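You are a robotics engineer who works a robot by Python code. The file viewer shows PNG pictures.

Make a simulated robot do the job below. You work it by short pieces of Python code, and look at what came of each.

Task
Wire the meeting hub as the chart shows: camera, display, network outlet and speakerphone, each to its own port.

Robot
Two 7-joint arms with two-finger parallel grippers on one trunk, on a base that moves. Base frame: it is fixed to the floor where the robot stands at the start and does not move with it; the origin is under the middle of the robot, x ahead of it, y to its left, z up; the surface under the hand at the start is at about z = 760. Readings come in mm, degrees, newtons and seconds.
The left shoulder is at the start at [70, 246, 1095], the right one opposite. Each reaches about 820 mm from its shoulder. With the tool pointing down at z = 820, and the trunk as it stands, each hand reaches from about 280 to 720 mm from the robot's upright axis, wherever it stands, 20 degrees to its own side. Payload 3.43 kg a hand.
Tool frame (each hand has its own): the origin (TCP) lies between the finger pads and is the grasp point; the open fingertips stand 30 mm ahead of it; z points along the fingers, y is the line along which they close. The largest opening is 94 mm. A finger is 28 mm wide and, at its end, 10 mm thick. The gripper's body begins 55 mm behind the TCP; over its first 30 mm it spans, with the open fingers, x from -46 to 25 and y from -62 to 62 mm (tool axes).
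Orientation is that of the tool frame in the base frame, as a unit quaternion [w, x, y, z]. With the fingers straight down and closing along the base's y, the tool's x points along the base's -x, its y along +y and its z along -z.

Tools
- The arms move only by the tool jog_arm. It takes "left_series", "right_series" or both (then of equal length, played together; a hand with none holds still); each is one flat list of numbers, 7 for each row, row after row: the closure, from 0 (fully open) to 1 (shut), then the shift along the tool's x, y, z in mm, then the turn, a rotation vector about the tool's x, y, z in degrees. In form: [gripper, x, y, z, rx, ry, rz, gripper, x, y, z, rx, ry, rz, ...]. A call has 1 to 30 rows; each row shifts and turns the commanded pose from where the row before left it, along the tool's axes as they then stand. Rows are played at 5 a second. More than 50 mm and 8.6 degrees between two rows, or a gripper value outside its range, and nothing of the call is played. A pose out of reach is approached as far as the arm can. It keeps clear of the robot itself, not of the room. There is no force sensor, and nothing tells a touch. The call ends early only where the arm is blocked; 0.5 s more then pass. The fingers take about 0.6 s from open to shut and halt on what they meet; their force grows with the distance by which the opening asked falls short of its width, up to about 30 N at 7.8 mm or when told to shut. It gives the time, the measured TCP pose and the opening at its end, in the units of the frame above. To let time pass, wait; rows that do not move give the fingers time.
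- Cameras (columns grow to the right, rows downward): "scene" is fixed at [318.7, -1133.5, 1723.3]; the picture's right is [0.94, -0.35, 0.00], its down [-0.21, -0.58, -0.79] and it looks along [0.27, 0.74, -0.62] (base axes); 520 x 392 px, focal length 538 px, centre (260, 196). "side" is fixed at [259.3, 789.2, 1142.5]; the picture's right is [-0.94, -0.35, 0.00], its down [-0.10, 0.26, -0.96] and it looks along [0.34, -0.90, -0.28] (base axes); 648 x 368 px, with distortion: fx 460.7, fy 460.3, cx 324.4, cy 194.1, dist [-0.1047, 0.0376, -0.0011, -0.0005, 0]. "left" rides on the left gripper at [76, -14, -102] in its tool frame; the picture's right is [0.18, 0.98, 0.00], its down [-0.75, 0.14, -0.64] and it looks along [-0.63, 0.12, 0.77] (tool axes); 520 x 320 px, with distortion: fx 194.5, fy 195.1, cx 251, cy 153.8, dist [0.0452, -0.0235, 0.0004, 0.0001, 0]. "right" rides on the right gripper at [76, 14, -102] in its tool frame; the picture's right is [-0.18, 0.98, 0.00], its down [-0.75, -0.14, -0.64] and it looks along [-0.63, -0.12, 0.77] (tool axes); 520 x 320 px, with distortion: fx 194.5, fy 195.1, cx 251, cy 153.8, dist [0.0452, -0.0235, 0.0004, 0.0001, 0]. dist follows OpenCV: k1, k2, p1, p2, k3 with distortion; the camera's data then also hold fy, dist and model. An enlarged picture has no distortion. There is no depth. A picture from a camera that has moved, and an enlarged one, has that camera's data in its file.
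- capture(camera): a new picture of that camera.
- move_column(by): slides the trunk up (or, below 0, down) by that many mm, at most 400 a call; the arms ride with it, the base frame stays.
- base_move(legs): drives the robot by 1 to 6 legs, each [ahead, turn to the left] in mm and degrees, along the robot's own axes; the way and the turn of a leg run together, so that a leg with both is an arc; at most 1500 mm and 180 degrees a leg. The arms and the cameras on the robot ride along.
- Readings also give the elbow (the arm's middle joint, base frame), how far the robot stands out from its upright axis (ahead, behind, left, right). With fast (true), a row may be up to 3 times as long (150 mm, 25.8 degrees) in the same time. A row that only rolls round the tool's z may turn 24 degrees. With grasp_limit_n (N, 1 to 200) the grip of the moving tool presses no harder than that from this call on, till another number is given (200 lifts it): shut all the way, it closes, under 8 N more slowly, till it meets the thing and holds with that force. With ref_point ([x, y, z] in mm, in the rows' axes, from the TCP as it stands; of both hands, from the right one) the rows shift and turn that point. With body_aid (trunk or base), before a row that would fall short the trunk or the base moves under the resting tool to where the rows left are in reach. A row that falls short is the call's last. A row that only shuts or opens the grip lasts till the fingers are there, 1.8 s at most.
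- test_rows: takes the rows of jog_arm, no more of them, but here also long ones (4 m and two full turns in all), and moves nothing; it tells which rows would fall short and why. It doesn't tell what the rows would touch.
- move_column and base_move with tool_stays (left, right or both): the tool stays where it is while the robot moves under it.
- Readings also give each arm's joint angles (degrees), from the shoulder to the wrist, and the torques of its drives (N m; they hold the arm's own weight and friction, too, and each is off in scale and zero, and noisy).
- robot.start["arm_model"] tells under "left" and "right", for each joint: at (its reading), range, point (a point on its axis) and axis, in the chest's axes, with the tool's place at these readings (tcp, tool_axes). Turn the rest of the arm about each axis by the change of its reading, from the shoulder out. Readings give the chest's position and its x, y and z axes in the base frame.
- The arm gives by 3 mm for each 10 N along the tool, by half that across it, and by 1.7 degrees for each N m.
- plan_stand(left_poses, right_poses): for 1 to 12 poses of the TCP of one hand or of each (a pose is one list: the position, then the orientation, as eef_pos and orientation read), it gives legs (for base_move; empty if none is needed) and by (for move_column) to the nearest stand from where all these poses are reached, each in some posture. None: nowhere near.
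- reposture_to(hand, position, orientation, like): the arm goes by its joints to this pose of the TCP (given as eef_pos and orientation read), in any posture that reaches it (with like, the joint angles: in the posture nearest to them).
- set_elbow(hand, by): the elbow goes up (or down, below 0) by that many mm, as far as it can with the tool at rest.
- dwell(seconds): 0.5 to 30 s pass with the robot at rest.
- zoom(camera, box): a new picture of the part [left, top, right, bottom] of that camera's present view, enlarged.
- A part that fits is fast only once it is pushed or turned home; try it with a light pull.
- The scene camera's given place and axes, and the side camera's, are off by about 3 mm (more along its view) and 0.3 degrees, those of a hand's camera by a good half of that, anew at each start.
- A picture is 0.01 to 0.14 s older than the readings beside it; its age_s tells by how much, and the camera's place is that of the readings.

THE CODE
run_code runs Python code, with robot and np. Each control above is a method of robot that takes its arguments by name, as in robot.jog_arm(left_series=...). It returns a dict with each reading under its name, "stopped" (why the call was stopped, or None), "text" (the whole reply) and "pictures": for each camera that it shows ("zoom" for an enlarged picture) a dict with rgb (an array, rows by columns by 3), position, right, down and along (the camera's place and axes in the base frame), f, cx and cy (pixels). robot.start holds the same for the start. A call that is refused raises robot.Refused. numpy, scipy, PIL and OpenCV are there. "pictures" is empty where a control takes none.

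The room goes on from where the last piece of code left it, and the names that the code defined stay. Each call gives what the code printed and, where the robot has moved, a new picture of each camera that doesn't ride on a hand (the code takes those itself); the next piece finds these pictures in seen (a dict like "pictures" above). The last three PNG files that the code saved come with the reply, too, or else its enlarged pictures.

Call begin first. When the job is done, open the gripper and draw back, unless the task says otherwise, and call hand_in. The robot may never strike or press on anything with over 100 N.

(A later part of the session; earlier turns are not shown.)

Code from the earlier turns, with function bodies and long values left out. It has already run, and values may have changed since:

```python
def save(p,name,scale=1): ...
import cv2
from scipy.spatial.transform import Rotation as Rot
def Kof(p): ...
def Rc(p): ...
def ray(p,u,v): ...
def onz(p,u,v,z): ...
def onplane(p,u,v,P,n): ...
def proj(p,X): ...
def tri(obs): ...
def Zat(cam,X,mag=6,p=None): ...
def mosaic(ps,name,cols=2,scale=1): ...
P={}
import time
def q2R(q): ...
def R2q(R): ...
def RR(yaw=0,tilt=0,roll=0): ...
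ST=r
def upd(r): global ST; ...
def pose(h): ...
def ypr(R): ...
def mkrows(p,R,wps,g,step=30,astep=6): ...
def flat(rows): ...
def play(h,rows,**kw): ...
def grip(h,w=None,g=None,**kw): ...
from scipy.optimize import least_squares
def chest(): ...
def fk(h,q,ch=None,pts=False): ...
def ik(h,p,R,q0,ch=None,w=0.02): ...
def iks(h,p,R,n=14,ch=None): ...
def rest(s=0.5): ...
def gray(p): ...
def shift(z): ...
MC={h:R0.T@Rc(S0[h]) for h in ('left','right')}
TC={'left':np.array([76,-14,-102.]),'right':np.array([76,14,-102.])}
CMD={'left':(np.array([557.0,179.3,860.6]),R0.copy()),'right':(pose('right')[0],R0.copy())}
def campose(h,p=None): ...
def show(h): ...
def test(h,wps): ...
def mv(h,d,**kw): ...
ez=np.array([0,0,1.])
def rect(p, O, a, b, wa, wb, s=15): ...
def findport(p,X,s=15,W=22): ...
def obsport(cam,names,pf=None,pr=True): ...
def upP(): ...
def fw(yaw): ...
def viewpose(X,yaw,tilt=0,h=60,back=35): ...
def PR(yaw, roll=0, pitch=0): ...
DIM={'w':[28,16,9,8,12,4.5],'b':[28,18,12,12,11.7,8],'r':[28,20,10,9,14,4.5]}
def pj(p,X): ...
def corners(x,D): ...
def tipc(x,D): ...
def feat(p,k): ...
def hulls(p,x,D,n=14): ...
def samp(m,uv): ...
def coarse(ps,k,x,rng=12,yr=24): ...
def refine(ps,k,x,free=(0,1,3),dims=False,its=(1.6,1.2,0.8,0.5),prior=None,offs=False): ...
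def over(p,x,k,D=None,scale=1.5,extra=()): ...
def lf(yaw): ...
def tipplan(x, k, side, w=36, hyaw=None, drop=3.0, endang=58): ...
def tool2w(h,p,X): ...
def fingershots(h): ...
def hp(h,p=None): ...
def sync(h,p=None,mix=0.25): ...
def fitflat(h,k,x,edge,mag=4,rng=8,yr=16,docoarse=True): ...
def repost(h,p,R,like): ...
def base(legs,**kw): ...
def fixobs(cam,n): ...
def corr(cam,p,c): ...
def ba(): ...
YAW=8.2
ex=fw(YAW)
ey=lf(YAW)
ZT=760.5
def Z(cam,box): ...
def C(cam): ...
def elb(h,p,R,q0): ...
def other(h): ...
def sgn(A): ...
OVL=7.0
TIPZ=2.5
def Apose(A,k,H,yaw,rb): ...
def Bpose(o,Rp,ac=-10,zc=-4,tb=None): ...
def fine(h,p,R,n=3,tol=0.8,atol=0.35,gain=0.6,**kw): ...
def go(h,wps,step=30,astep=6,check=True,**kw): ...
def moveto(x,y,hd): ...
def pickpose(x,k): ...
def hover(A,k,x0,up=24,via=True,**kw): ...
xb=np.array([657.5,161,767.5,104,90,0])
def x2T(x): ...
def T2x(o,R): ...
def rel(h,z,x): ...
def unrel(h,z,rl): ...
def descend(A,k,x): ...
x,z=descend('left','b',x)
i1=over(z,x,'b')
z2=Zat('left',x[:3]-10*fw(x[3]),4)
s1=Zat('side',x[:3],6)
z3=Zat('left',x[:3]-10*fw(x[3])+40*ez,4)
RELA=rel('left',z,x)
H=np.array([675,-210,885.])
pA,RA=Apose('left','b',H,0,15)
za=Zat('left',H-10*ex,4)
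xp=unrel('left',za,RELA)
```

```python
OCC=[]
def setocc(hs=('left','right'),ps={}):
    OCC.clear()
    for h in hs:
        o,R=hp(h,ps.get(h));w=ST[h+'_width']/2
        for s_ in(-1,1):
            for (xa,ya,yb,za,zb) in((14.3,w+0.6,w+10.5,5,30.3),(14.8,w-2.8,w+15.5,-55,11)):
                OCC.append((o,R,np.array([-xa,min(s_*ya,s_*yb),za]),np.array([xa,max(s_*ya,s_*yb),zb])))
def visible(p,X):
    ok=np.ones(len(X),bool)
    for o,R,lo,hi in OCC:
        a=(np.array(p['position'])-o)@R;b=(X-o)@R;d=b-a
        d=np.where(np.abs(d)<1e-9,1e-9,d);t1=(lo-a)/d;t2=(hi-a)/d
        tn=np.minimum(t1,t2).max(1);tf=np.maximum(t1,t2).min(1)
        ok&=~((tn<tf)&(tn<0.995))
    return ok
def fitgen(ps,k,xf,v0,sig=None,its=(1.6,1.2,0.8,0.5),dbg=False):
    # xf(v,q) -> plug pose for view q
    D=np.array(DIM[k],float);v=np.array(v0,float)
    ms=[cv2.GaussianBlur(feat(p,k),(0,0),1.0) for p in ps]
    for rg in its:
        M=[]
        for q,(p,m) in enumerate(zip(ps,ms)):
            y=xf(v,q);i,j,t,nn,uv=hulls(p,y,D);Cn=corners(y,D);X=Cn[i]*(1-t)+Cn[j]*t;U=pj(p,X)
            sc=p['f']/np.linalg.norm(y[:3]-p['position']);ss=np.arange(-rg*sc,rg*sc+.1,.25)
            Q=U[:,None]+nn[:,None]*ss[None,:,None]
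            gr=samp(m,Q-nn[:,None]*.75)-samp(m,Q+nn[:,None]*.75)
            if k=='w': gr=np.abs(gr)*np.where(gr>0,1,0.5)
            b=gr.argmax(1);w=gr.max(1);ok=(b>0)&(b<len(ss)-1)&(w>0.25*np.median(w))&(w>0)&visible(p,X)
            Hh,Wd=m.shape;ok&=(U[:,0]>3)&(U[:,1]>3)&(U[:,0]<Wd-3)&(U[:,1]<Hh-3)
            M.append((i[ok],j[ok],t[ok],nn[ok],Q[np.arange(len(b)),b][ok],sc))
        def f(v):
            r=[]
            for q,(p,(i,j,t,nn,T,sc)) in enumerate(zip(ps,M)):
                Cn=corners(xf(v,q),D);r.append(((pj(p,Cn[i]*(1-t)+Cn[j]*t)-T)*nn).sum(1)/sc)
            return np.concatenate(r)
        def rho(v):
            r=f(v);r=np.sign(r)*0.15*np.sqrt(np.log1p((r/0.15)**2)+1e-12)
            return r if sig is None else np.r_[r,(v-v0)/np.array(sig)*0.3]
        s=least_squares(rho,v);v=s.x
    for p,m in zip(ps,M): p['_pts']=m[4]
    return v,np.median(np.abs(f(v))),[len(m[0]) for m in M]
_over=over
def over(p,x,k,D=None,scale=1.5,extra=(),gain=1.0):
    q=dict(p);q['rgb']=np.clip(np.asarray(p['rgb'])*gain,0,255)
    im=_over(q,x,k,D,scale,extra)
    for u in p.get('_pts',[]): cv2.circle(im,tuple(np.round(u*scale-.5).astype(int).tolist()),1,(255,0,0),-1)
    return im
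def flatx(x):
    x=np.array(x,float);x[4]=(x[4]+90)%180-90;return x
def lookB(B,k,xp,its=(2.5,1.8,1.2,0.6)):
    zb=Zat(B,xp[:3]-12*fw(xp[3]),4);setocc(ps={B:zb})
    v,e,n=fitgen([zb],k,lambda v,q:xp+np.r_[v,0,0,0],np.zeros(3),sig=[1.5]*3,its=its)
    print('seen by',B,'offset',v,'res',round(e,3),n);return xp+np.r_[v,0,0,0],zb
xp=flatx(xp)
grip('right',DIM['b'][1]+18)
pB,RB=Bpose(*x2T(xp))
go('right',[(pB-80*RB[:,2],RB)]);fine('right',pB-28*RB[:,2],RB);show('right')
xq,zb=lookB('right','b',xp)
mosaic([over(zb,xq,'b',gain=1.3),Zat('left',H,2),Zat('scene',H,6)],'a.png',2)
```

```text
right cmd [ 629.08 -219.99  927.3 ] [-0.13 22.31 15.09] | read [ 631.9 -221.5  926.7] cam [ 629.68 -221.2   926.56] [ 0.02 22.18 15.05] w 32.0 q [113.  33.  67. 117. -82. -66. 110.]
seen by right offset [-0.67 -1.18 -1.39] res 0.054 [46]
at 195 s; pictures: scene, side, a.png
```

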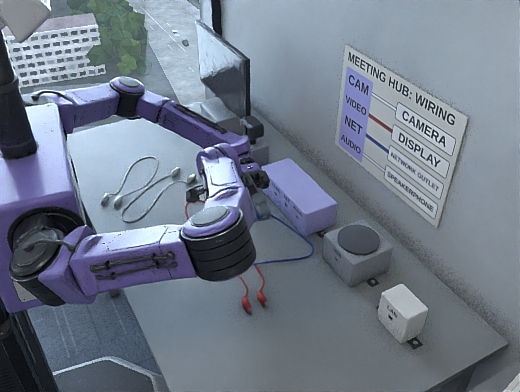

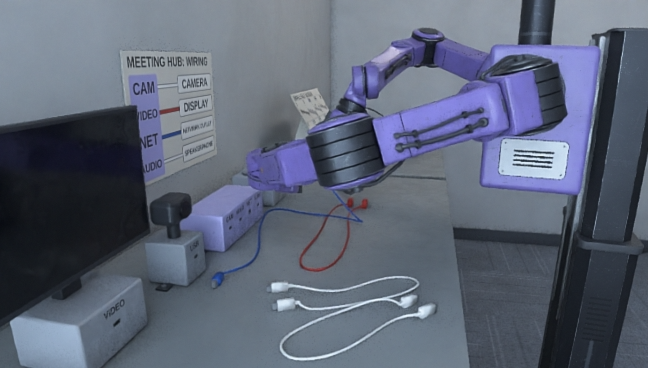

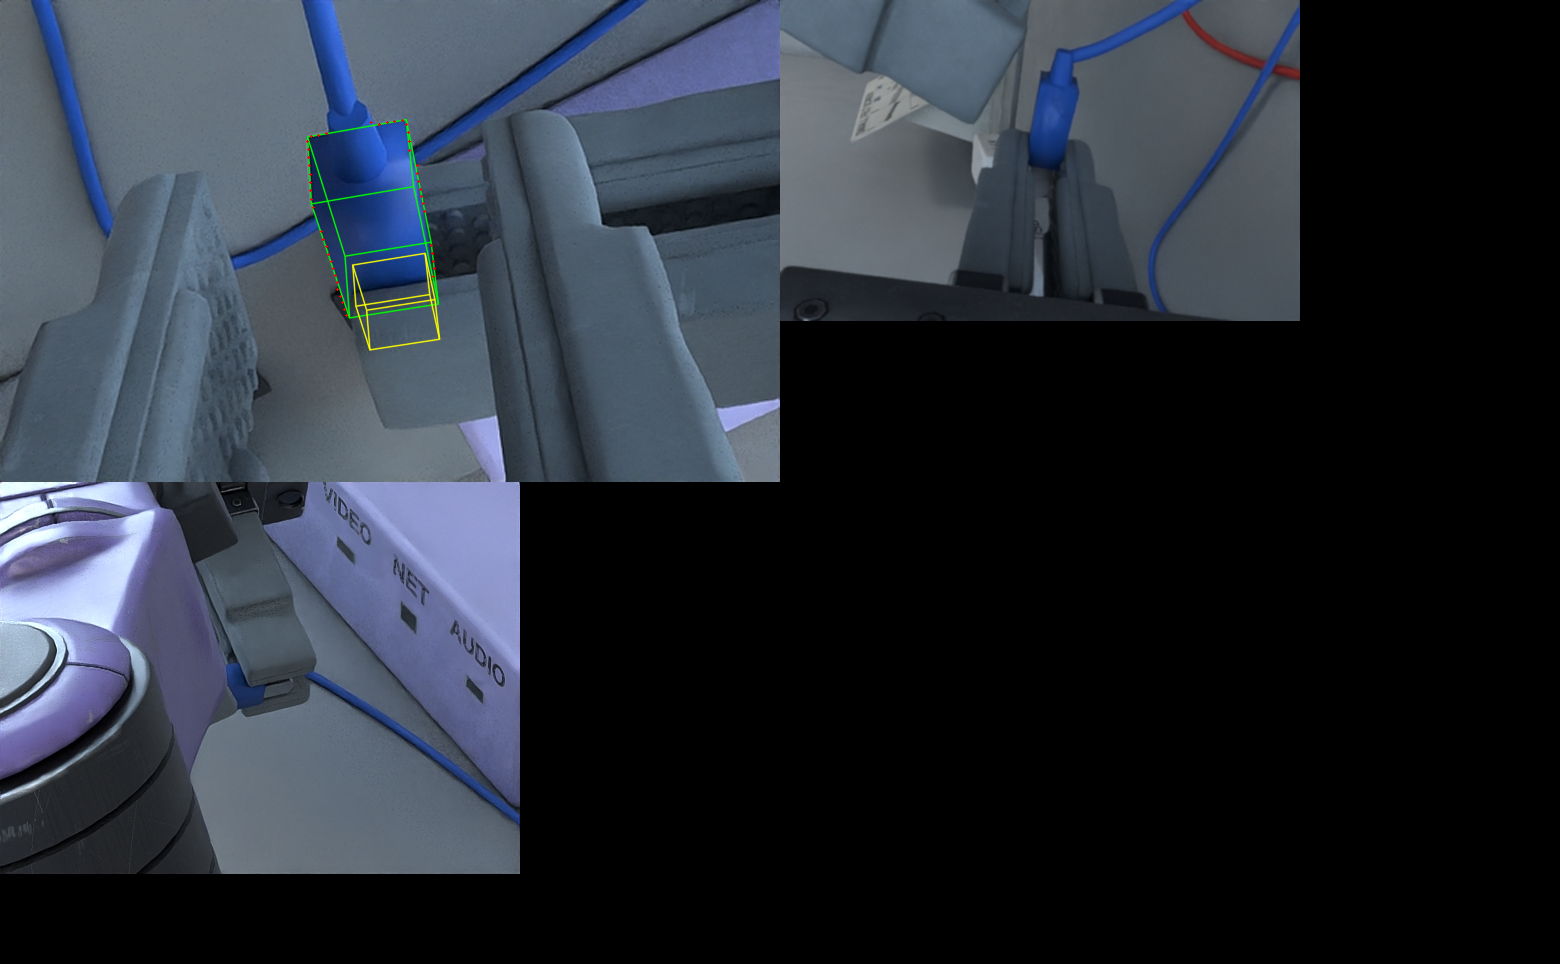

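```python
def inB(B,k,xq,zb):
    sync(B,zb,0)
    pB,RB=Bpose(*x2T(xq));go(B,[(pB-8*RB[:,2],RB)],step=8);rest()
    xq,zb=lookB(B,k,xq);sync(B,zb,0)
    pB,RB=Bpose(*x2T(xq));go(B,[(pB,RB)],step=4);rest()
    xq,zb=lookB(B,k,xq)
    o,R=hp(B,zb);Rp=PR(*xq[3:]);print('corner in plug frame',Rp.T@(o+R@[-14,0,30]-xq[:3]),'angles',ypr(Rp.T@R))
    return xq,zb
xq,zb=inB('right','b',xq,zb)
mosaic([over(zb,xq,'b',gain=1.3),Zat('left',H,4),Zat('scene',H,6)],'a.png',2)
```

```text
seen by right offset [0.05 0.53 0.08] res 0.045 [46]
seen by right offset [1.39 1.04 0.14] res 0.06 [46]
corner in plug frame [-9.09 -0.25 -2.52] angles [ 0.18 21.81 -0.02]
at 198 s; pictures: scene, side, a.png
```

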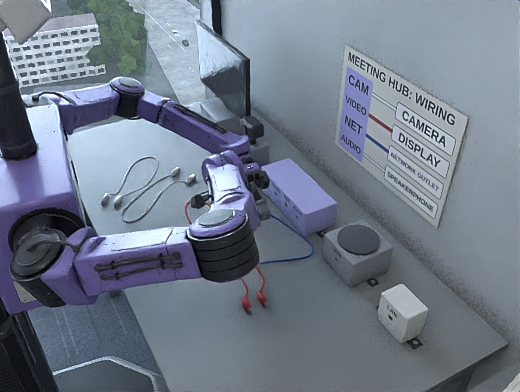

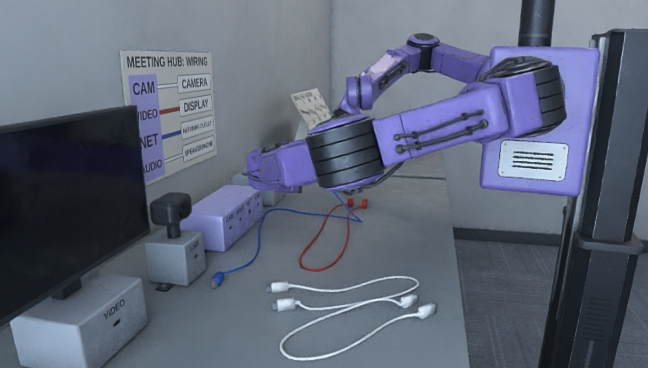

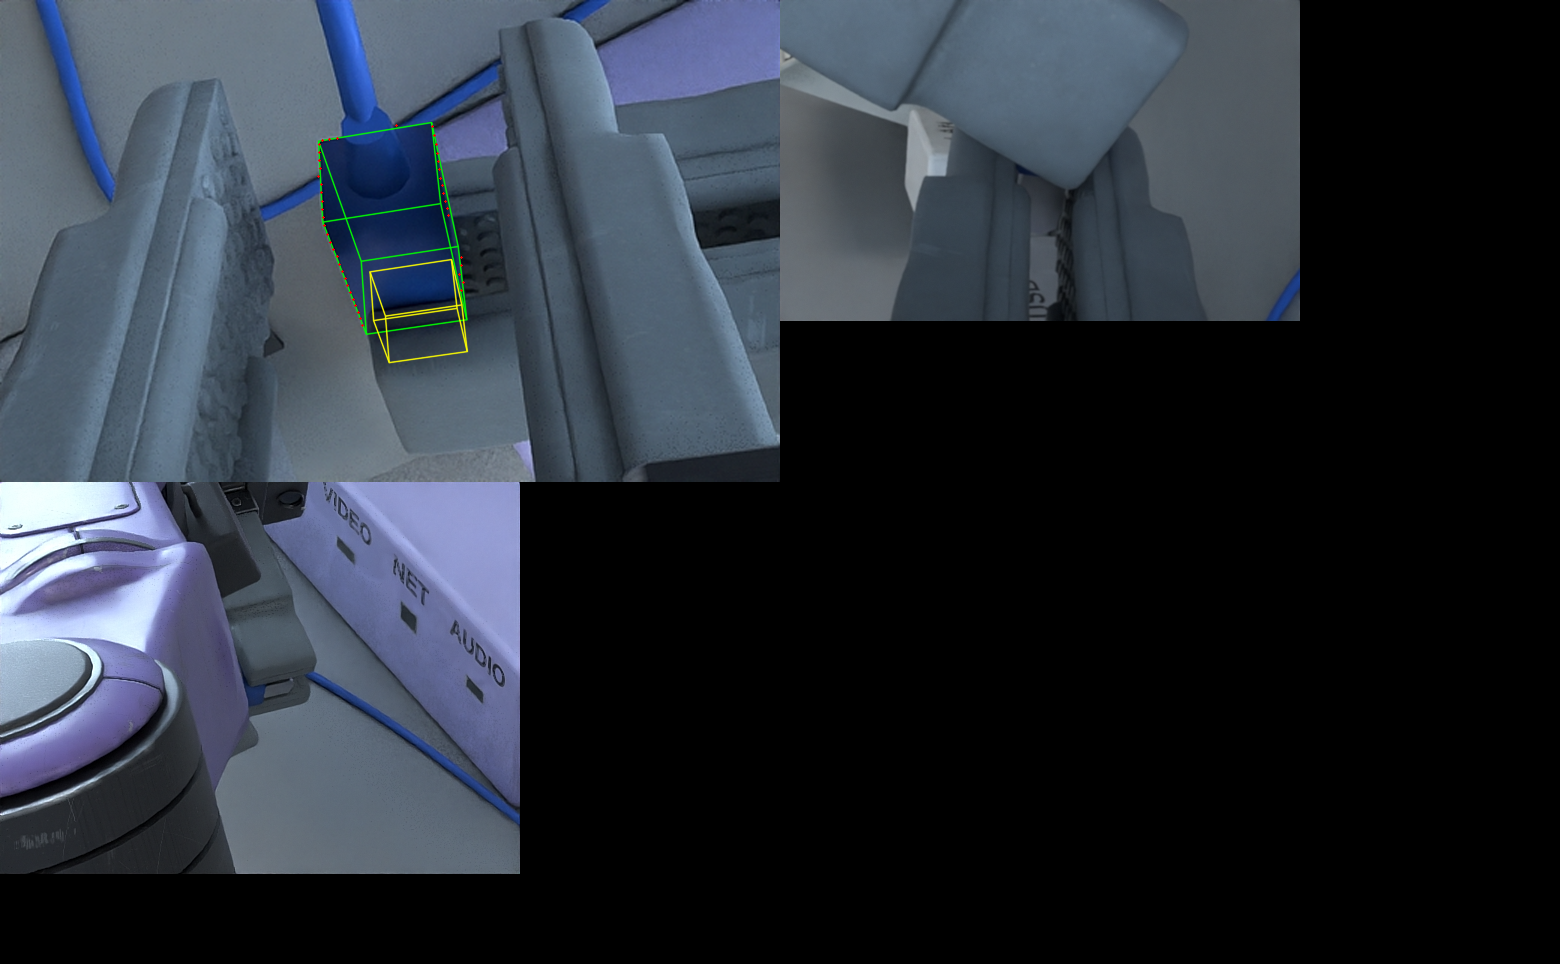

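```python
RELB=rel('right',zb,xq);print(RELB[0])
print(grip('right',DIM['b'][1]+2));print(grip('right',g=1.0));rest()
print(grip('left',40));rest()
pA,RA=CMD['left']
go('left',[(pA-35*RA[:,2]+8*ex,RA)],step=12);grip('left',70);rest();print(ST['right_width'])
xp=unrel('right',None,RELB)
zb=Zat('right',xp[:3]-8*ex,5);za=Zat('left',xp[:3]-8*ex,5)
mosaic([over(zb,xp,'b',gain=1.3),over(za,xp,'b',gain=1.3)],'a.png',2)
```

```text
[-23.38   0.23  31.04]
16.3
12.8
40.4
12.8
at 205 s; pictures: scene, side, a.png
```

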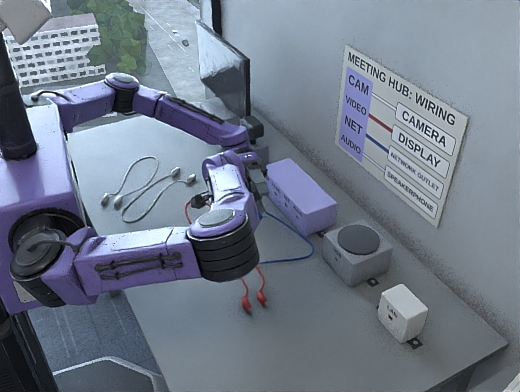

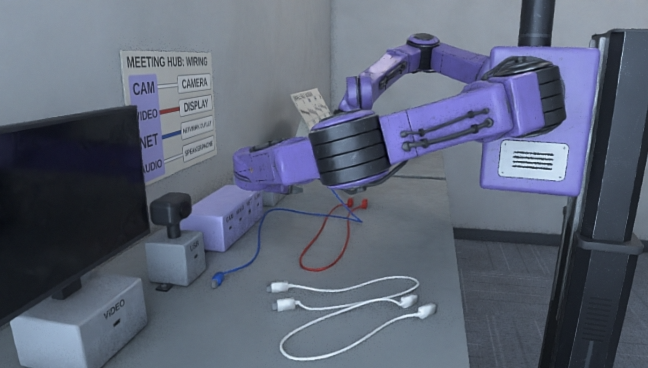

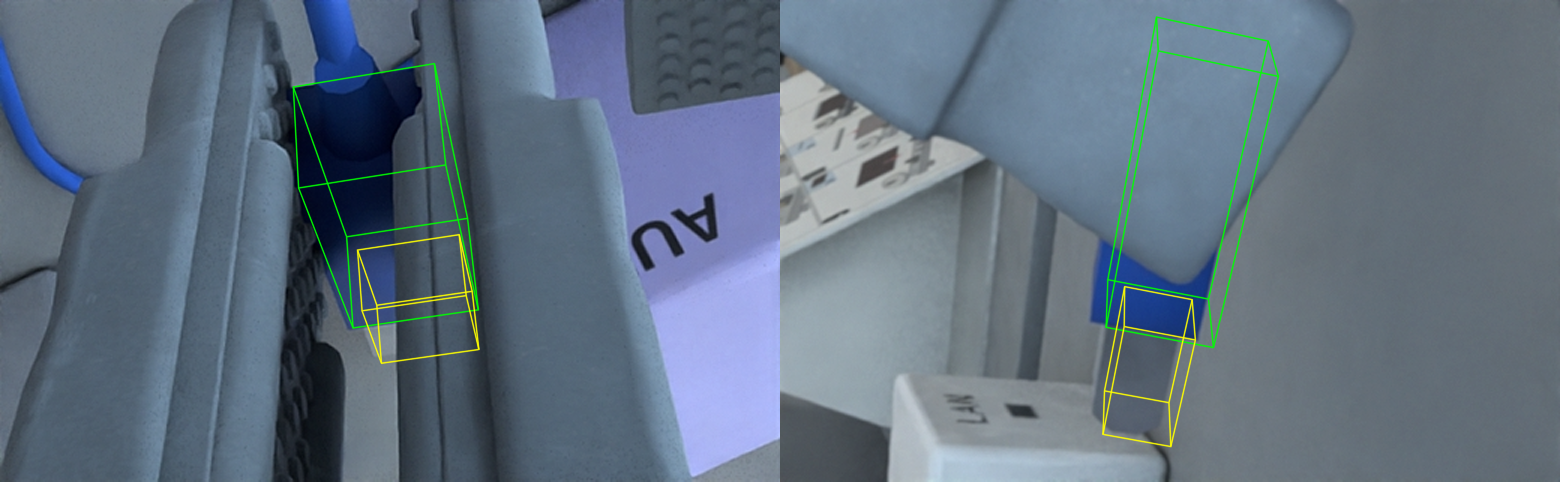

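```python
def fitrel(B,k,rl,zb=None,sig=(0.7,0.4,0.7,0.7)):
    if zb is None:
        xp=unrel(B,None,rl);zb=Zat(B,xp[:3]-8*fw(xp[3]),5)
    setocc(ps={B:zb})
    def mk(v): return (rl[0]+v[:3],Rot.from_euler('y',v[3],degrees=True).as_matrix()@rl[1])
    v,e,n=fitgen([zb],k,lambda v,q:unrel(B,zb,mk(v)),np.zeros(4),sig=sig,its=(1.2,0.8,0.5))
    print('rel change',v,'res',round(e,3),n);return mk(v),zb
def squared(rl):
    # the pads fix the plug's wide axis along the tool's y
    a=rl[1][:,0].copy();a[1]=0;a/=np.linalg.norm(a);y=np.array([0,1.,0])
    return (np.array([rl[0][0],0,rl[0][2]]),np.array([a,y,np.cross(a,y)]).T)
RELB=squared(RELB);RELB,zb=fitrel('right','b',RELB);print(RELB[0]);i0=over(zb,unrel('right',zb,RELB),'b',gain=1.5)
def handfor(rl,o,Rp):
    R=Rp@rl[1].T;return o-R@rl[0],R
def atport(k,n,gap,rl,d=(0,0)):
    # gap: from the plug's tip end to the face
    return handfor(rl,P[n]-ex*(DIM[k][3]+gap)+ey*d[0]+ez*d[1],PR(YAW))
p,R=atport('b','lan',25,RELB);print(p,ypr(R))
pA,RA=CMD['left'];go('left',[(pA-60*RA[:,2]-20*ex+20*ez,RA)])
go('right',[(CMD['right'][0]-40*ey,R),(p-40*ex+70*ez,R),(p-15*ex+10*ez,R)],step=25)
fine('right',p,R);show('right')
zb=Zat('right',P['lan']-10*ex,3);xp=unrel('right',zb,RELB)
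mosaic([i0,over(zb,xp,'b',extra=[P['lan']]),over(Zat('scene',P['lan'],6),xp,'b',extra=[P['lan']],scale=1.2)],'a.png',2)
```

```text
rel change [-0.09 -0.   -0.03  0.05] res 0.032 [8]
[-23.47  -0.    31.01]
[ 777.25 -545.14  825.22] [ 8.2  21.86  0.  ]
right cmd [ 777.35 -545.33  825.06] [ 8.36 21.76 -0.27] | read [ 778.6 -545.7  825.5] cam [ 776.93 -545.2   824.91] [ 8.36 21.76 -0.27] w 12.8 q [101.  56.  60.  85. -75. -58.  38.]
at 214 s; pictures: scene, side, a.png
```

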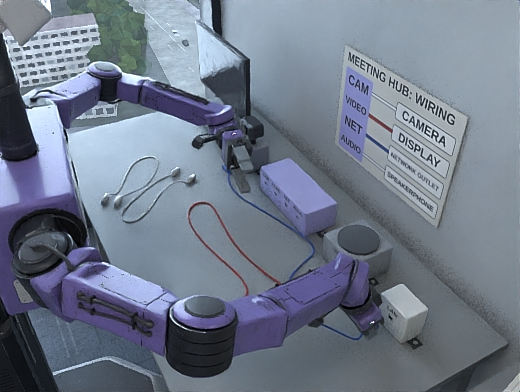

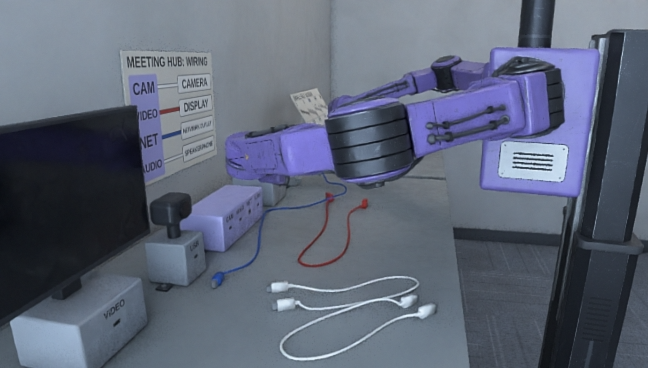

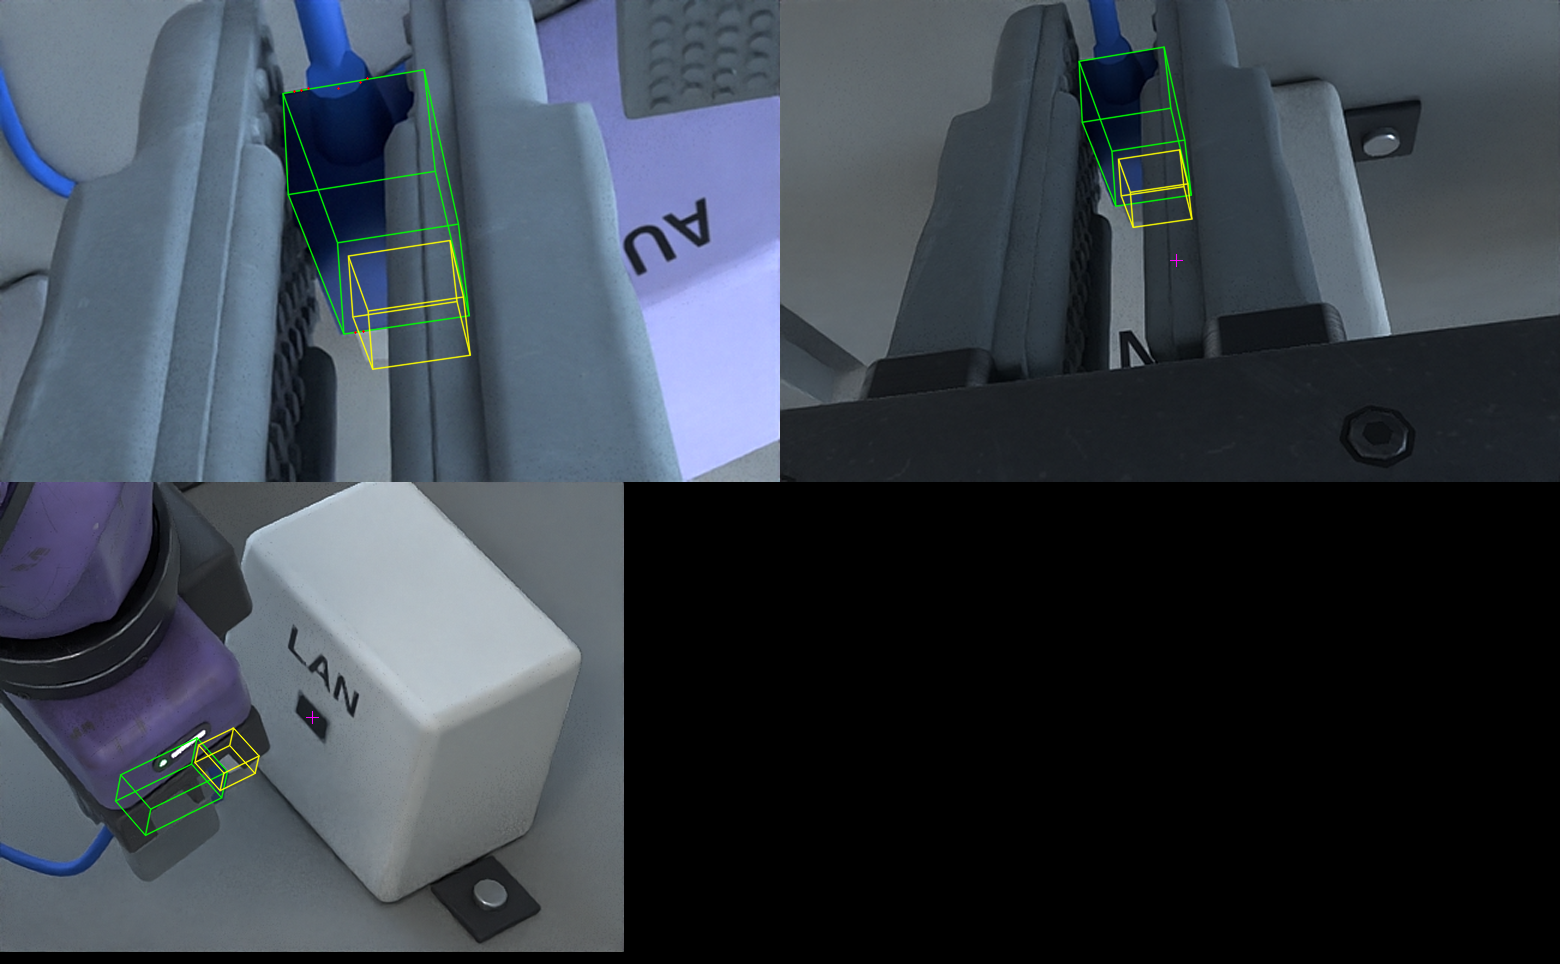

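```python
from scipy.spatial import cKDTree
def boxpts(lo,hi,s=8):
    g=[np.linspace(a,b,max(2,int((b-a)/s)+1)) for a,b in zip(lo,hi)]
    X=np.array(np.meshgrid(*g)).reshape(3,-1).T
    return X[np.any((X==np.array(lo))|(X==np.array(hi)),1)]
def handpts(h,p,R,w):
    s_=-1 if h=='left' else 1
    X=[boxpts([-14,w/2,-55],[14,w/2+13,30]),boxpts([-14,-w/2-13,-55],[14,-w/2,30]),boxpts([-25,-62,-115],[25,62,-55]),boxpts([-46,-22,-110],[-25,22,-55]),boxpts([-42,-42,-235],[42,42,-115],12),boxpts([60,14*s_-22,-135],[105,14*s_+22,-85])]
    return p+np.vstack(X)@R.T
def devpts():
    B=np.array([ex,ey,ez]).T;out=[]
    for n,hw,dp,top in(('disp',70,100,50),('camUSB',38,75,50),('spk',70,130,55),('lan',40,60,55)):
        out.append(P[n]+boxpts([0,-hw,-45],[dp,hw,top])@B.T)
    out.append((P['CAM']+P['AUDIO'])/2+boxpts([0,-118,-45],[100,118,45])@B.T)
    out.append(P['camUSB']+boxpts([0,-35,50],[60,35,125])@B.T)
    out.append(P['disp']+boxpts([25,-175,55],[70,175,300],12)@B.T)
    return np.vstack(out)
DEV=cKDTree(devpts())
def clear(h,p,R,w=None,o=None):
    X=handpts(h,np.array(p,float),R,ST[h+'_width'] if w is None else w);oh=other(h)
    Y=handpts(oh,*(o or CMD[oh]),ST[oh+'_width'])
    return dict(dev=round(DEV.query(X)[0].min()),hand=round(cKDTree(Y).query(X)[0].min()),table=round(X[:,2].min()-ZT))
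for pos,yaw,tilt in(((770,-400,900),-55,50),((750,-400,880),-50,50),((760,-390,900),-60,40)):
    R=RR(yaw,tilt);print(clear('left',pos,R,94),elb('left',pos,R,ST['left_joint angles']),test('left',[(np.array([660,-200,930.]),RR(-20,20,-20)),(np.array(pos,float),R)]))
```

```text
{'dev': 11, 'hand': 27, 'table': 109} (array([ 89.,  -5.,  78.,  58., -87., -35.,  23.]), np.float64(0.0), 18) every row is in reach
{'dev': 14, 'hand': 27, 'table': 89} (array([  90.,   -4.,   74.,   66., -103.,  -35.,   46.]), np.float64(0.1), 19) every row is in reach
{'dev': 11, 'hand': 44, 'table': 108} (array([ 90.,  -7.,  80.,  54., -71., -49.,  12.]), np.float64(0.0), 16) every row is in reach
at 214 s; pictures: scene, side
```

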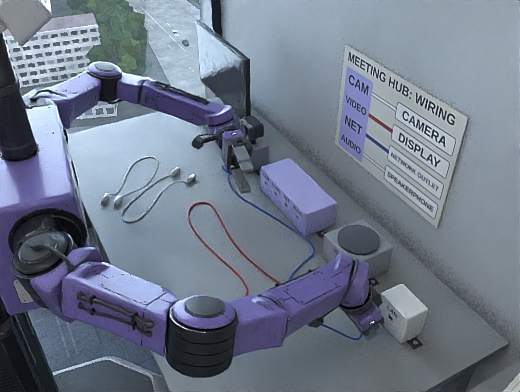

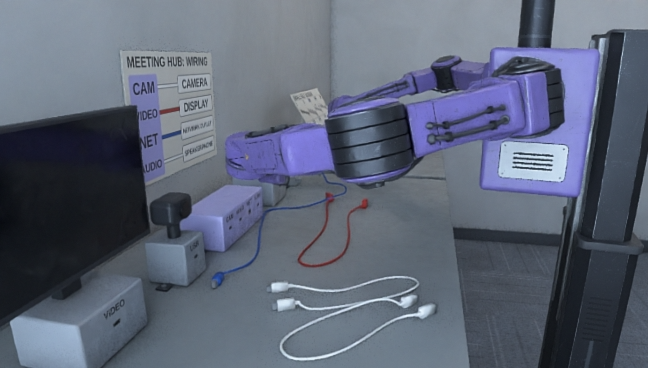

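```python
def occboxes(p,R,w):
    w=w/2;out=[]
    for s_ in(-1,1): out.append((p,R,np.array([-15,min(s_*(w-2),s_*(w+15)),-55]),np.array([15,max(s_*(w-2),s_*(w+15)),31])))
    out.append((p,R,np.array([-46,-62,-125]),np.array([25,62,-55])))
    return out
def findobs(A,k,n,rl,side=None,N=3000,minclr=22,wA=0):
    B=other(A);side=side or sgn(A);pB,RB=atport(k,n,-DIM[k][3],rl);pB2,_=atport(k,n,30,rl)
    Y=np.vstack([handpts(B,pB,RB,40),handpts(B,pB2,RB,40),handpts(B,pB2+40*ez,RB,40)]);TY=cKDTree(Y)
    rs=np.random.RandomState(1);cand=[]
    T=np.array([P[n]+a*ex+b*ey+c*ez for a in(-22,0) for b in(-9,9) for c in(-7,7)])
    for i in range(N):
        az=rs.uniform(50,72);el=rs.uniform(8,28);d=rs.uniform(170,330)
        cp=P[n]+d*(np.cos(np.radians(el))*(-ex*np.cos(np.radians(az))+side*ey*np.sin(np.radians(az)))+np.sin(np.radians(el))*ez)
        R=RR(YAW-side*az+rs.uniform(-30,30),rs.uniform(30,62));p=cp-R@TC[A]
        c=(T-cp)@(R@MC[A])
        if np.abs(c[:,0]/c[:,2]).max()>0.8 or np.abs(c[:,1]/c[:,2]).max()>0.55: continue
        OCC[:]=occboxes(p,R,wA)
        if not visible({'position':cp},T).all(): continue
        cand.append((d+2*abs(az-63)+2*abs(el-15),p,R,(az,el,d)))
    cand.sort(key=lambda c:c[0]);tries=0
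    for c,p,R,inf in cand:
        X=handpts(A,p,R,wA)
        if X[:,2].min()<ZT+40 or DEV.query(X)[0].min()<minclr or TY.query(X)[0].min()<minclr: continue
        q,e,m=ik(A,p,R,np.array(ST[A+'_joint angles']));tries+=1
        if e<0.5 and m>14 and abs(q[5])>18 and q[3]>30:
            print('observer',p,ypr(R),'az,el,d',np.round(inf),q.round(0));return p,R
        if tries>150: break
    print('none')
t0=time.time();po,Ro=findobs('left','b','lan',RELB);print(time.time()-t0)
grip('left',g=0.97)
print(test('left',[(np.array([650,-200,930.]),RR(-20,20,-20)),(po-50*Ro[:,2],Ro),(po,Ro)]))
```

```text
observer [ 780.32 -412.82  880.75] [-53.31  56.98   0.  ] az,el,d [ 62.  14. 274.] [ 87.  -7.  74.  55. -98. -23.  29.]
5.176834344863892
every row is in reach
at 215 s; pictures: scene, side
```

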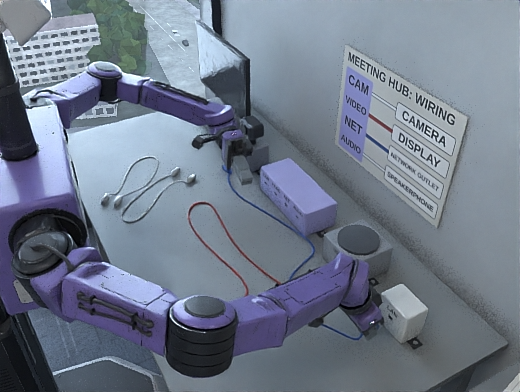

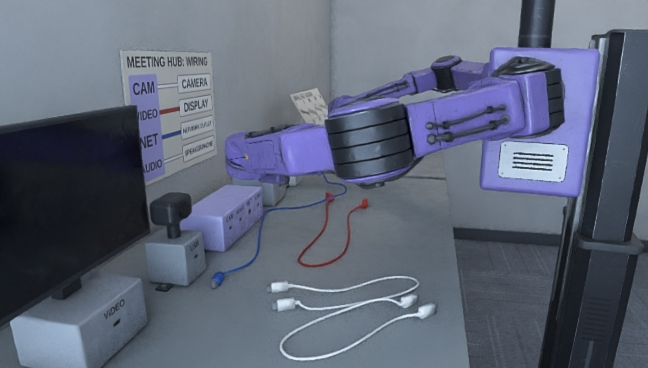

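```python
go('left',[(np.array([650,-200,930.]),RR(-20,20,-20)),(po-50*Ro[:,2],Ro),(po,Ro)],step=25);rest();sync('left')
fine('right',*atport('b','lan',6,RELB),step=8)
def obsview(A,k,n,rl,mag=6,gain=1.3):
    B=other(A);za=Zat(A,P[n]-10*ex,mag);xp=unrel(B,None,rl)
    return za,xp
za,xp=obsview('left','b','lan',RELB)
print(np.array([ex,ey,ez])@(xp[:3]+13*ex-P['lan']),xp[3:])
mosaic([over(za,xp,'b',extra=[P['lan']],scale=2.5,gain=1.3),cv2.resize(np.clip(za['rgb']*1.3,0,255).astype(np.uint8),None,fx=2.5,fy=2.5,interpolation=cv2.INTER_CUBIC)],'a.png',1)
```

```text
[-6.03  0.7  -0.18] [ 8.36 -0.28 -0.15]
at 225 s; pictures: scene, side, a.png
```

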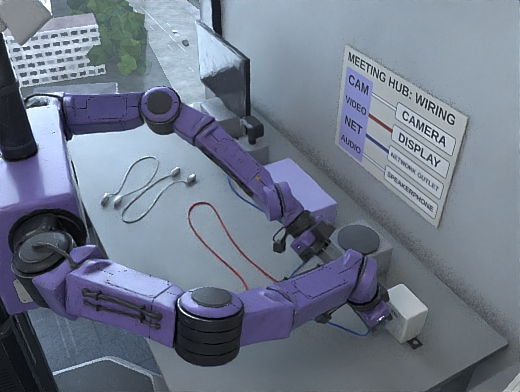

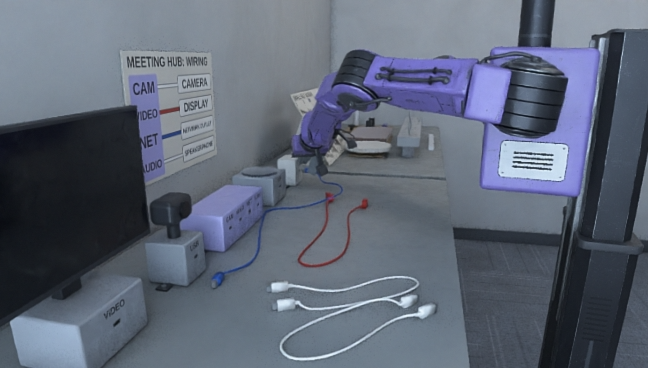

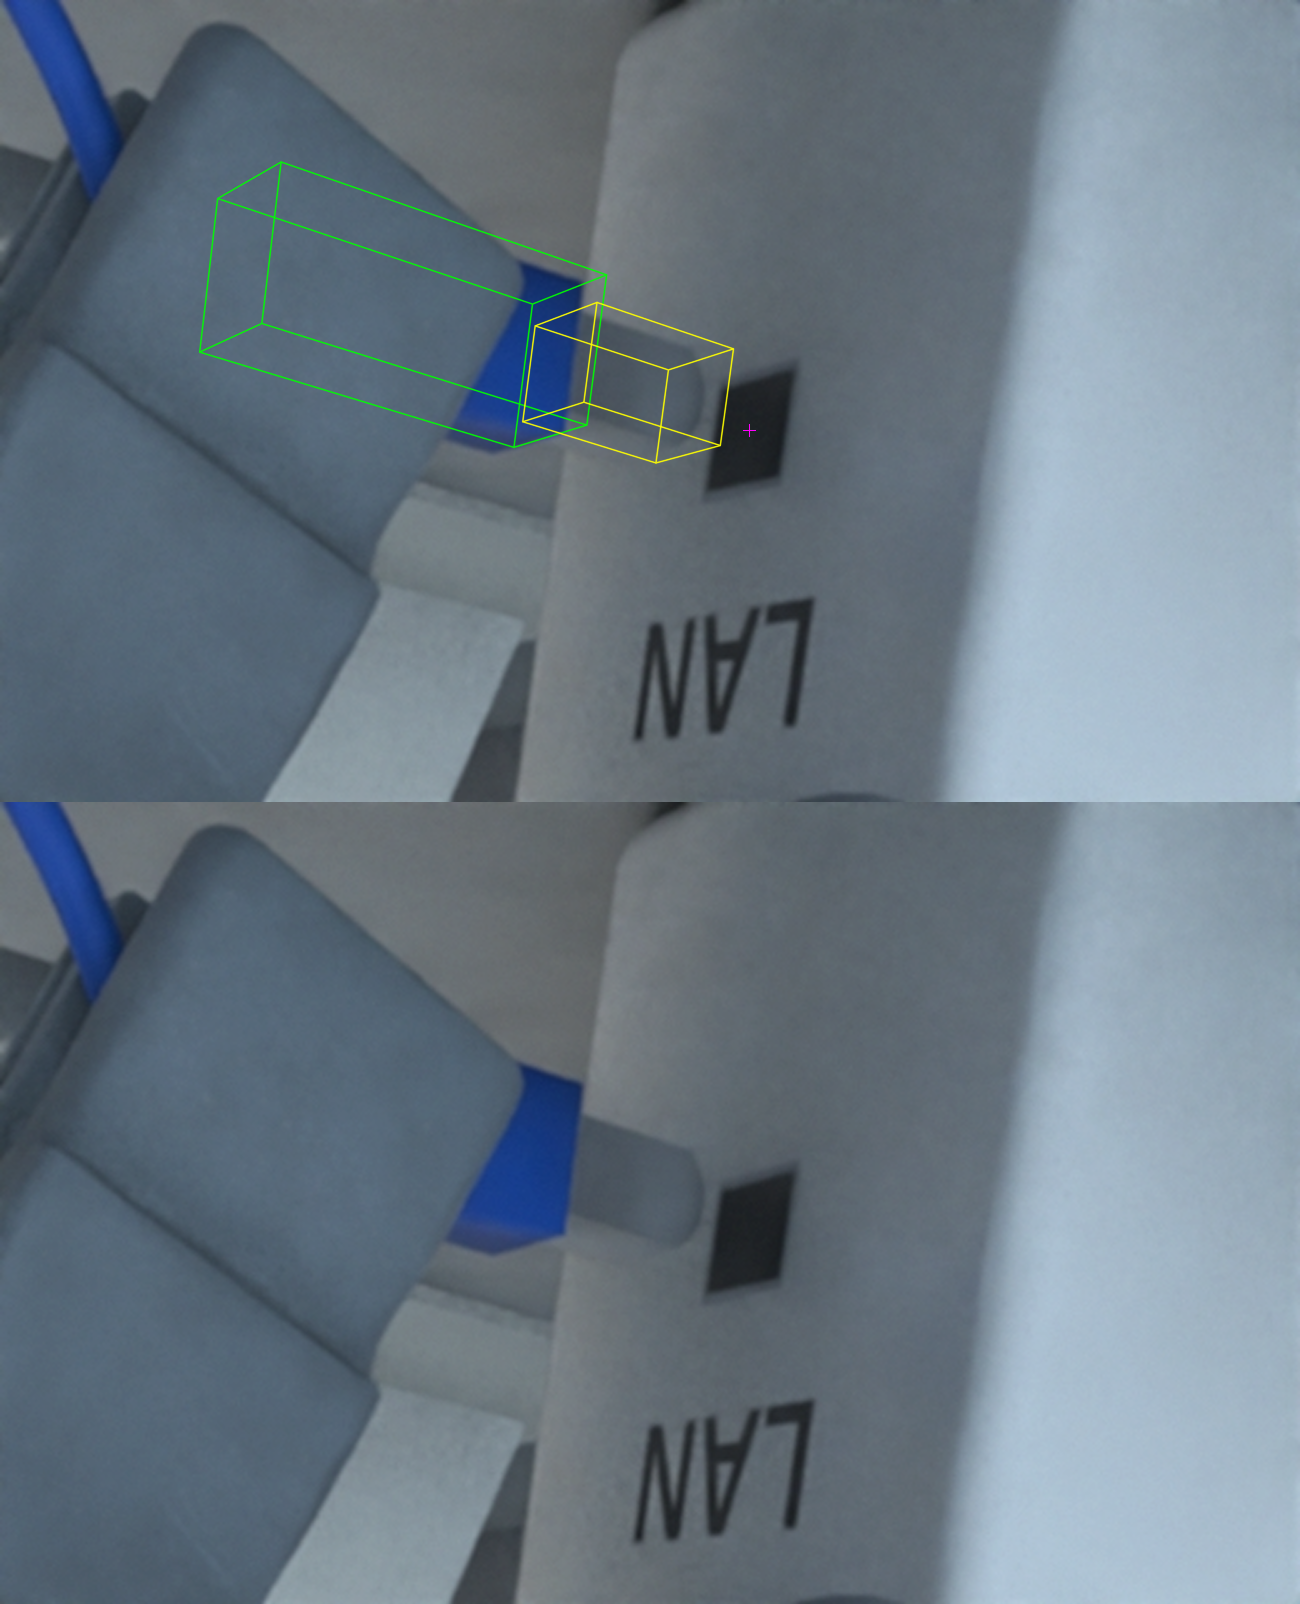

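```python
EB=np.array([ex,ey,ez])
OB={}
def obs_init(A,n,mag=6):
    pf=C(A);h,w=pf['rgb'].shape[:2];u,v=proj(pf,P[n]-10*ex)[0];a=w/mag/2;b=h/mag/2
    u=min(max(u,a),w-a);v=min(max(v,b),h-b);box=[u-a,v-b,u+a,v+b]
    z=Z(A,box);d,im=findport(z,P[n],W=16)
    print('port seen off by',EB@(d['X']-P[n]),'size %.1f x %.1f'%(d['w'],d['h']))
    o,r_=ray(z,*d['uv']);e=P[n]-o;z['position']=o+(e-r_*(e@r_))
    OB.clear();OB.update(A=A,n=n,box=box,z=z)
    # mask: the face above the port, for tracking
    m=np.zeros(z['rgb'].shape[:2],np.uint8)
    poly=pj(z,np.array([P[n]+a*ey+b*ez for a,b in((-26,11),(26,11),(26,34),(-26,34))]))
    cv2.fillConvexPoly(m,poly.astype(np.int32),255);OB['mask']=m
def obs_pic():
    z=Z(OB['A'],OB['box']);q={k:v for k,v in OB['z'].items() if k!='_pts'};q['rgb']=z['rgb']
    try:
        W=np.eye(2,3,dtype=np.float32)
        cc,W=cv2.findTransformECC(gray(OB['z']),gray(z),W,cv2.MOTION_TRANSLATION,(3,60,1e-4),OB['mask'])
        if np.abs(W[:,2]).max()<12 and cc>0.8: q['cx']+=W[0,2];q['cy']+=W[1,2]
        q['_ecc']=(round(cc,2),W[:,2].round(1))
    except Exception as e_: q['_ecc']='fail'
    return q
def obs_meas(k,rl,guess=None,dy=None,its=(2.5,1.8,1.2,0.6)):
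    A=OB['A'];B=other(A);n=OB['n'];q=obs_pic();pb=C(B);xp=unrel(B,pb,rl)
    e0=EB@(xp[:3]-P[n])
    if dy is not None: xp[:3]+=ey*(dy-e0[1])
    o,R=hp(B,pb);w=ST[B+'_width']/2
    def xf(v,_): return xp+np.r_[v[0]*ex+v[1]*ez,0,0,0]
    v0=np.zeros(2) if guess is None else np.array(guess,float)
    v=v0
    for its_ in (its[:2],its[2:]):
        OCC[:]=[(o+v[0]*ex+v[1]*ez,R,np.array([-14.6,min(s_*(w+.5),s_*(w+10.3)),-55]),np.array([14.6,max(s_*(w+.5),s_*(w+10.3)),30.6])) for s_ in(-1,1)]
        v,e,nn=fitgen([q],k,xf,v,sig=[4,4],its=its_)
    x=xf(v,0);d=EB@(x[:3]-P[n])
    print('tip gap %.2f  dy %.2f dz %.2f | by hand: %.2f %.2f %.2f'%(-d[0]-DIM[k][3],d[1],d[2],-e0[0]-DIM[k][3],e0[1],e0[2]),'ang',(xp[3:]-[YAW,0,0]).round(1),'res %.2f'%e,nn,q['_ecc'])
    OB['v']=v
    return d,q,x
def crop(im,q,X,wd=420,ht=300,scale=2.0):
    u,v=(pj(q,X)[0]*scale).astype(int);u=int(np.clip(u,wd//2,im.shape[1]-wd//2));v=int(np.clip(v,ht//2,im.shape[0]-ht//2))
    return im[v-ht//2:v+ht//2,u-wd//2:u+wd//2]
def vis(q,x,k,gain=1.4):
    n=OB['n'];a=over(q,x,k,scale=2.5,gain=gain,extra=[P[n]])
    b=cv2.resize(np.clip(q['rgb']*gain,0,255).astype(np.uint8),None,fx=2.5,fy=2.5,interpolation=cv2.INTER_CUBIC)
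    return [np.ascontiguousarray(crop(i,q,P[n]-12*ex,640,440,2.5)[::-1,::-1]) for i in(a,b)]
obs_init('left','lan')
d,q,x=obs_meas('b',RELB);ims=vis(q,x,'b')
mv('right',(-DIM['b'][3]-2.5-d[0])*ex-d[1]*ey*0.6-d[2]*ez,step=3);rest()
d,q,x=obs_meas('b',RELB,OB['v']);ims+=vis(q,x,'b')
mosaic(ims,'a.png',2)
```

```text
port seen off by [0.   0.22 0.17] size 13.5 x 9.3
tip gap 8.13  dy 0.70 dz 0.74 | by hand: 6.03 0.70 -0.18 ang [ 0.2 -0.3 -0.1] res 0.03 [26] (1.0, array([ 0., -0.], dtype=float32))
tip gap 2.07  dy -0.19 dz 0.15 | by hand: 0.81 -0.19 0.55 ang [ 0.1 -0.3 -0.1] res 0.07 [25] (0.99, array([-0.1,  0.1], dtype=float32))
at 226 s; pictures: scene, side, a.png
```

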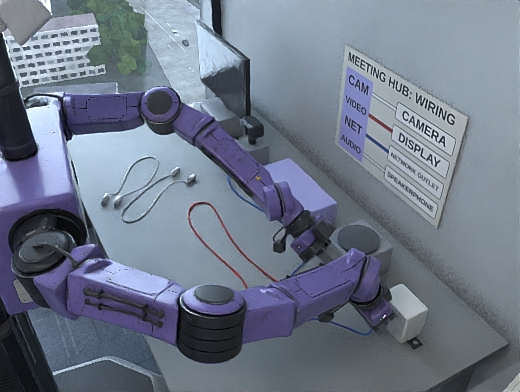

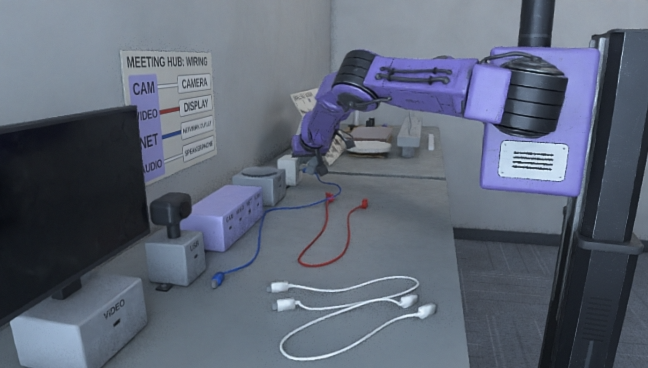

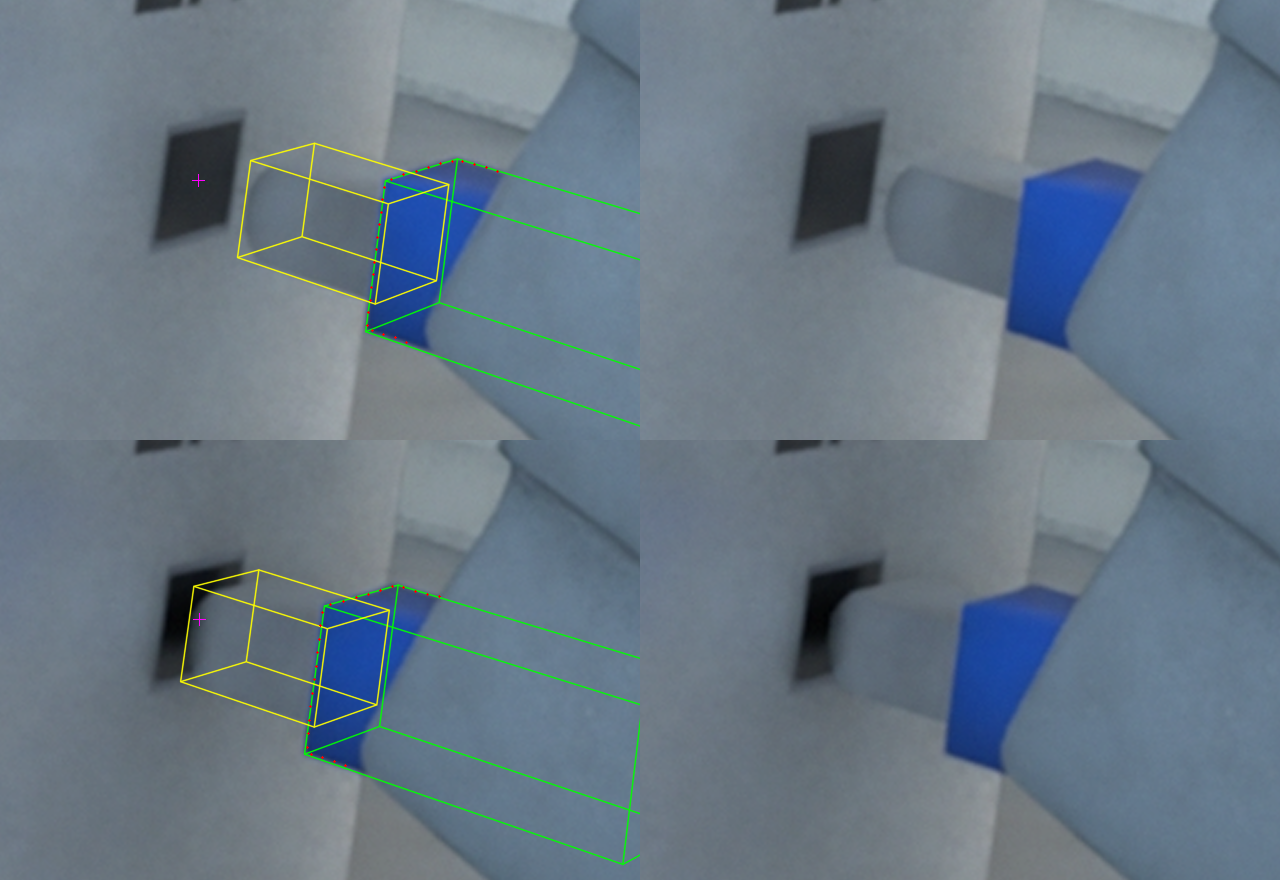

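```python
def jac(h):
    q=np.array(ST[h+'_joint angles'],float);p0,R0_=fk(h,q);J=np.zeros((3,7))
    for i in range(7):
        d=q.copy();d[i]+=0.1;J[:,i]=(fk(h,d)[0]-p0)/np.radians(0.1)/1000
    return J
def force(h,tau0):
    return EB@np.linalg.lstsq(jac(h).T,np.array(ST[h+'_joint torques'])-tau0,rcond=None)[0]
tau0=np.array(ST['right_joint torques']);ims=[]
for i in range(3):
    mv('right',3*ex,step=1.5);rest()
    d,q,x=obs_meas('b',RELB,OB['v']);print('   F',force('right',tau0),'cmd gap',-(ex@(CMD['right'][0]+CMD['right'][1]@RELB[0]-P['lan']))-13);ims+=vis(q,x,'b')
mosaic(ims,'a.png',2,0.8)
```

```text
tip gap -1.15  dy 0.51 dz 0.32 | by hand: -1.48 0.51 0.82 ang [ 0.1 -0.1 -0.1] res 0.03 [24] (0.99, array([ 0.7, -0.7], dtype=float32))
   F [ 0.93 -0.41 -1.  ] cmd gap -2.626601341317814
tip gap -2.69  dy 1.10 dz 0.40 | by hand: -3.42 1.10 -0.45 ang [ 0.2 -0.3 -0. ] res 0.04 [24] (0.99, array([ 2.1, -2.2], dtype=float32))
   F [ 3.28 -1.03 -1.39] cmd gap -5.626601341317811
tip gap -5.89  dy 0.59 dz 0.30 | by hand: -6.19 0.59 0.58 ang [ 0.3 -0.1 -0.1] res 0.07 [24] (0.98, array([ 2.2, -2.6], dtype=float32))
   F [ 2.52 -1.6  -0.85] cmd gap -8.626601341317809
at 230 s; pictures: scene, side, a.png
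```

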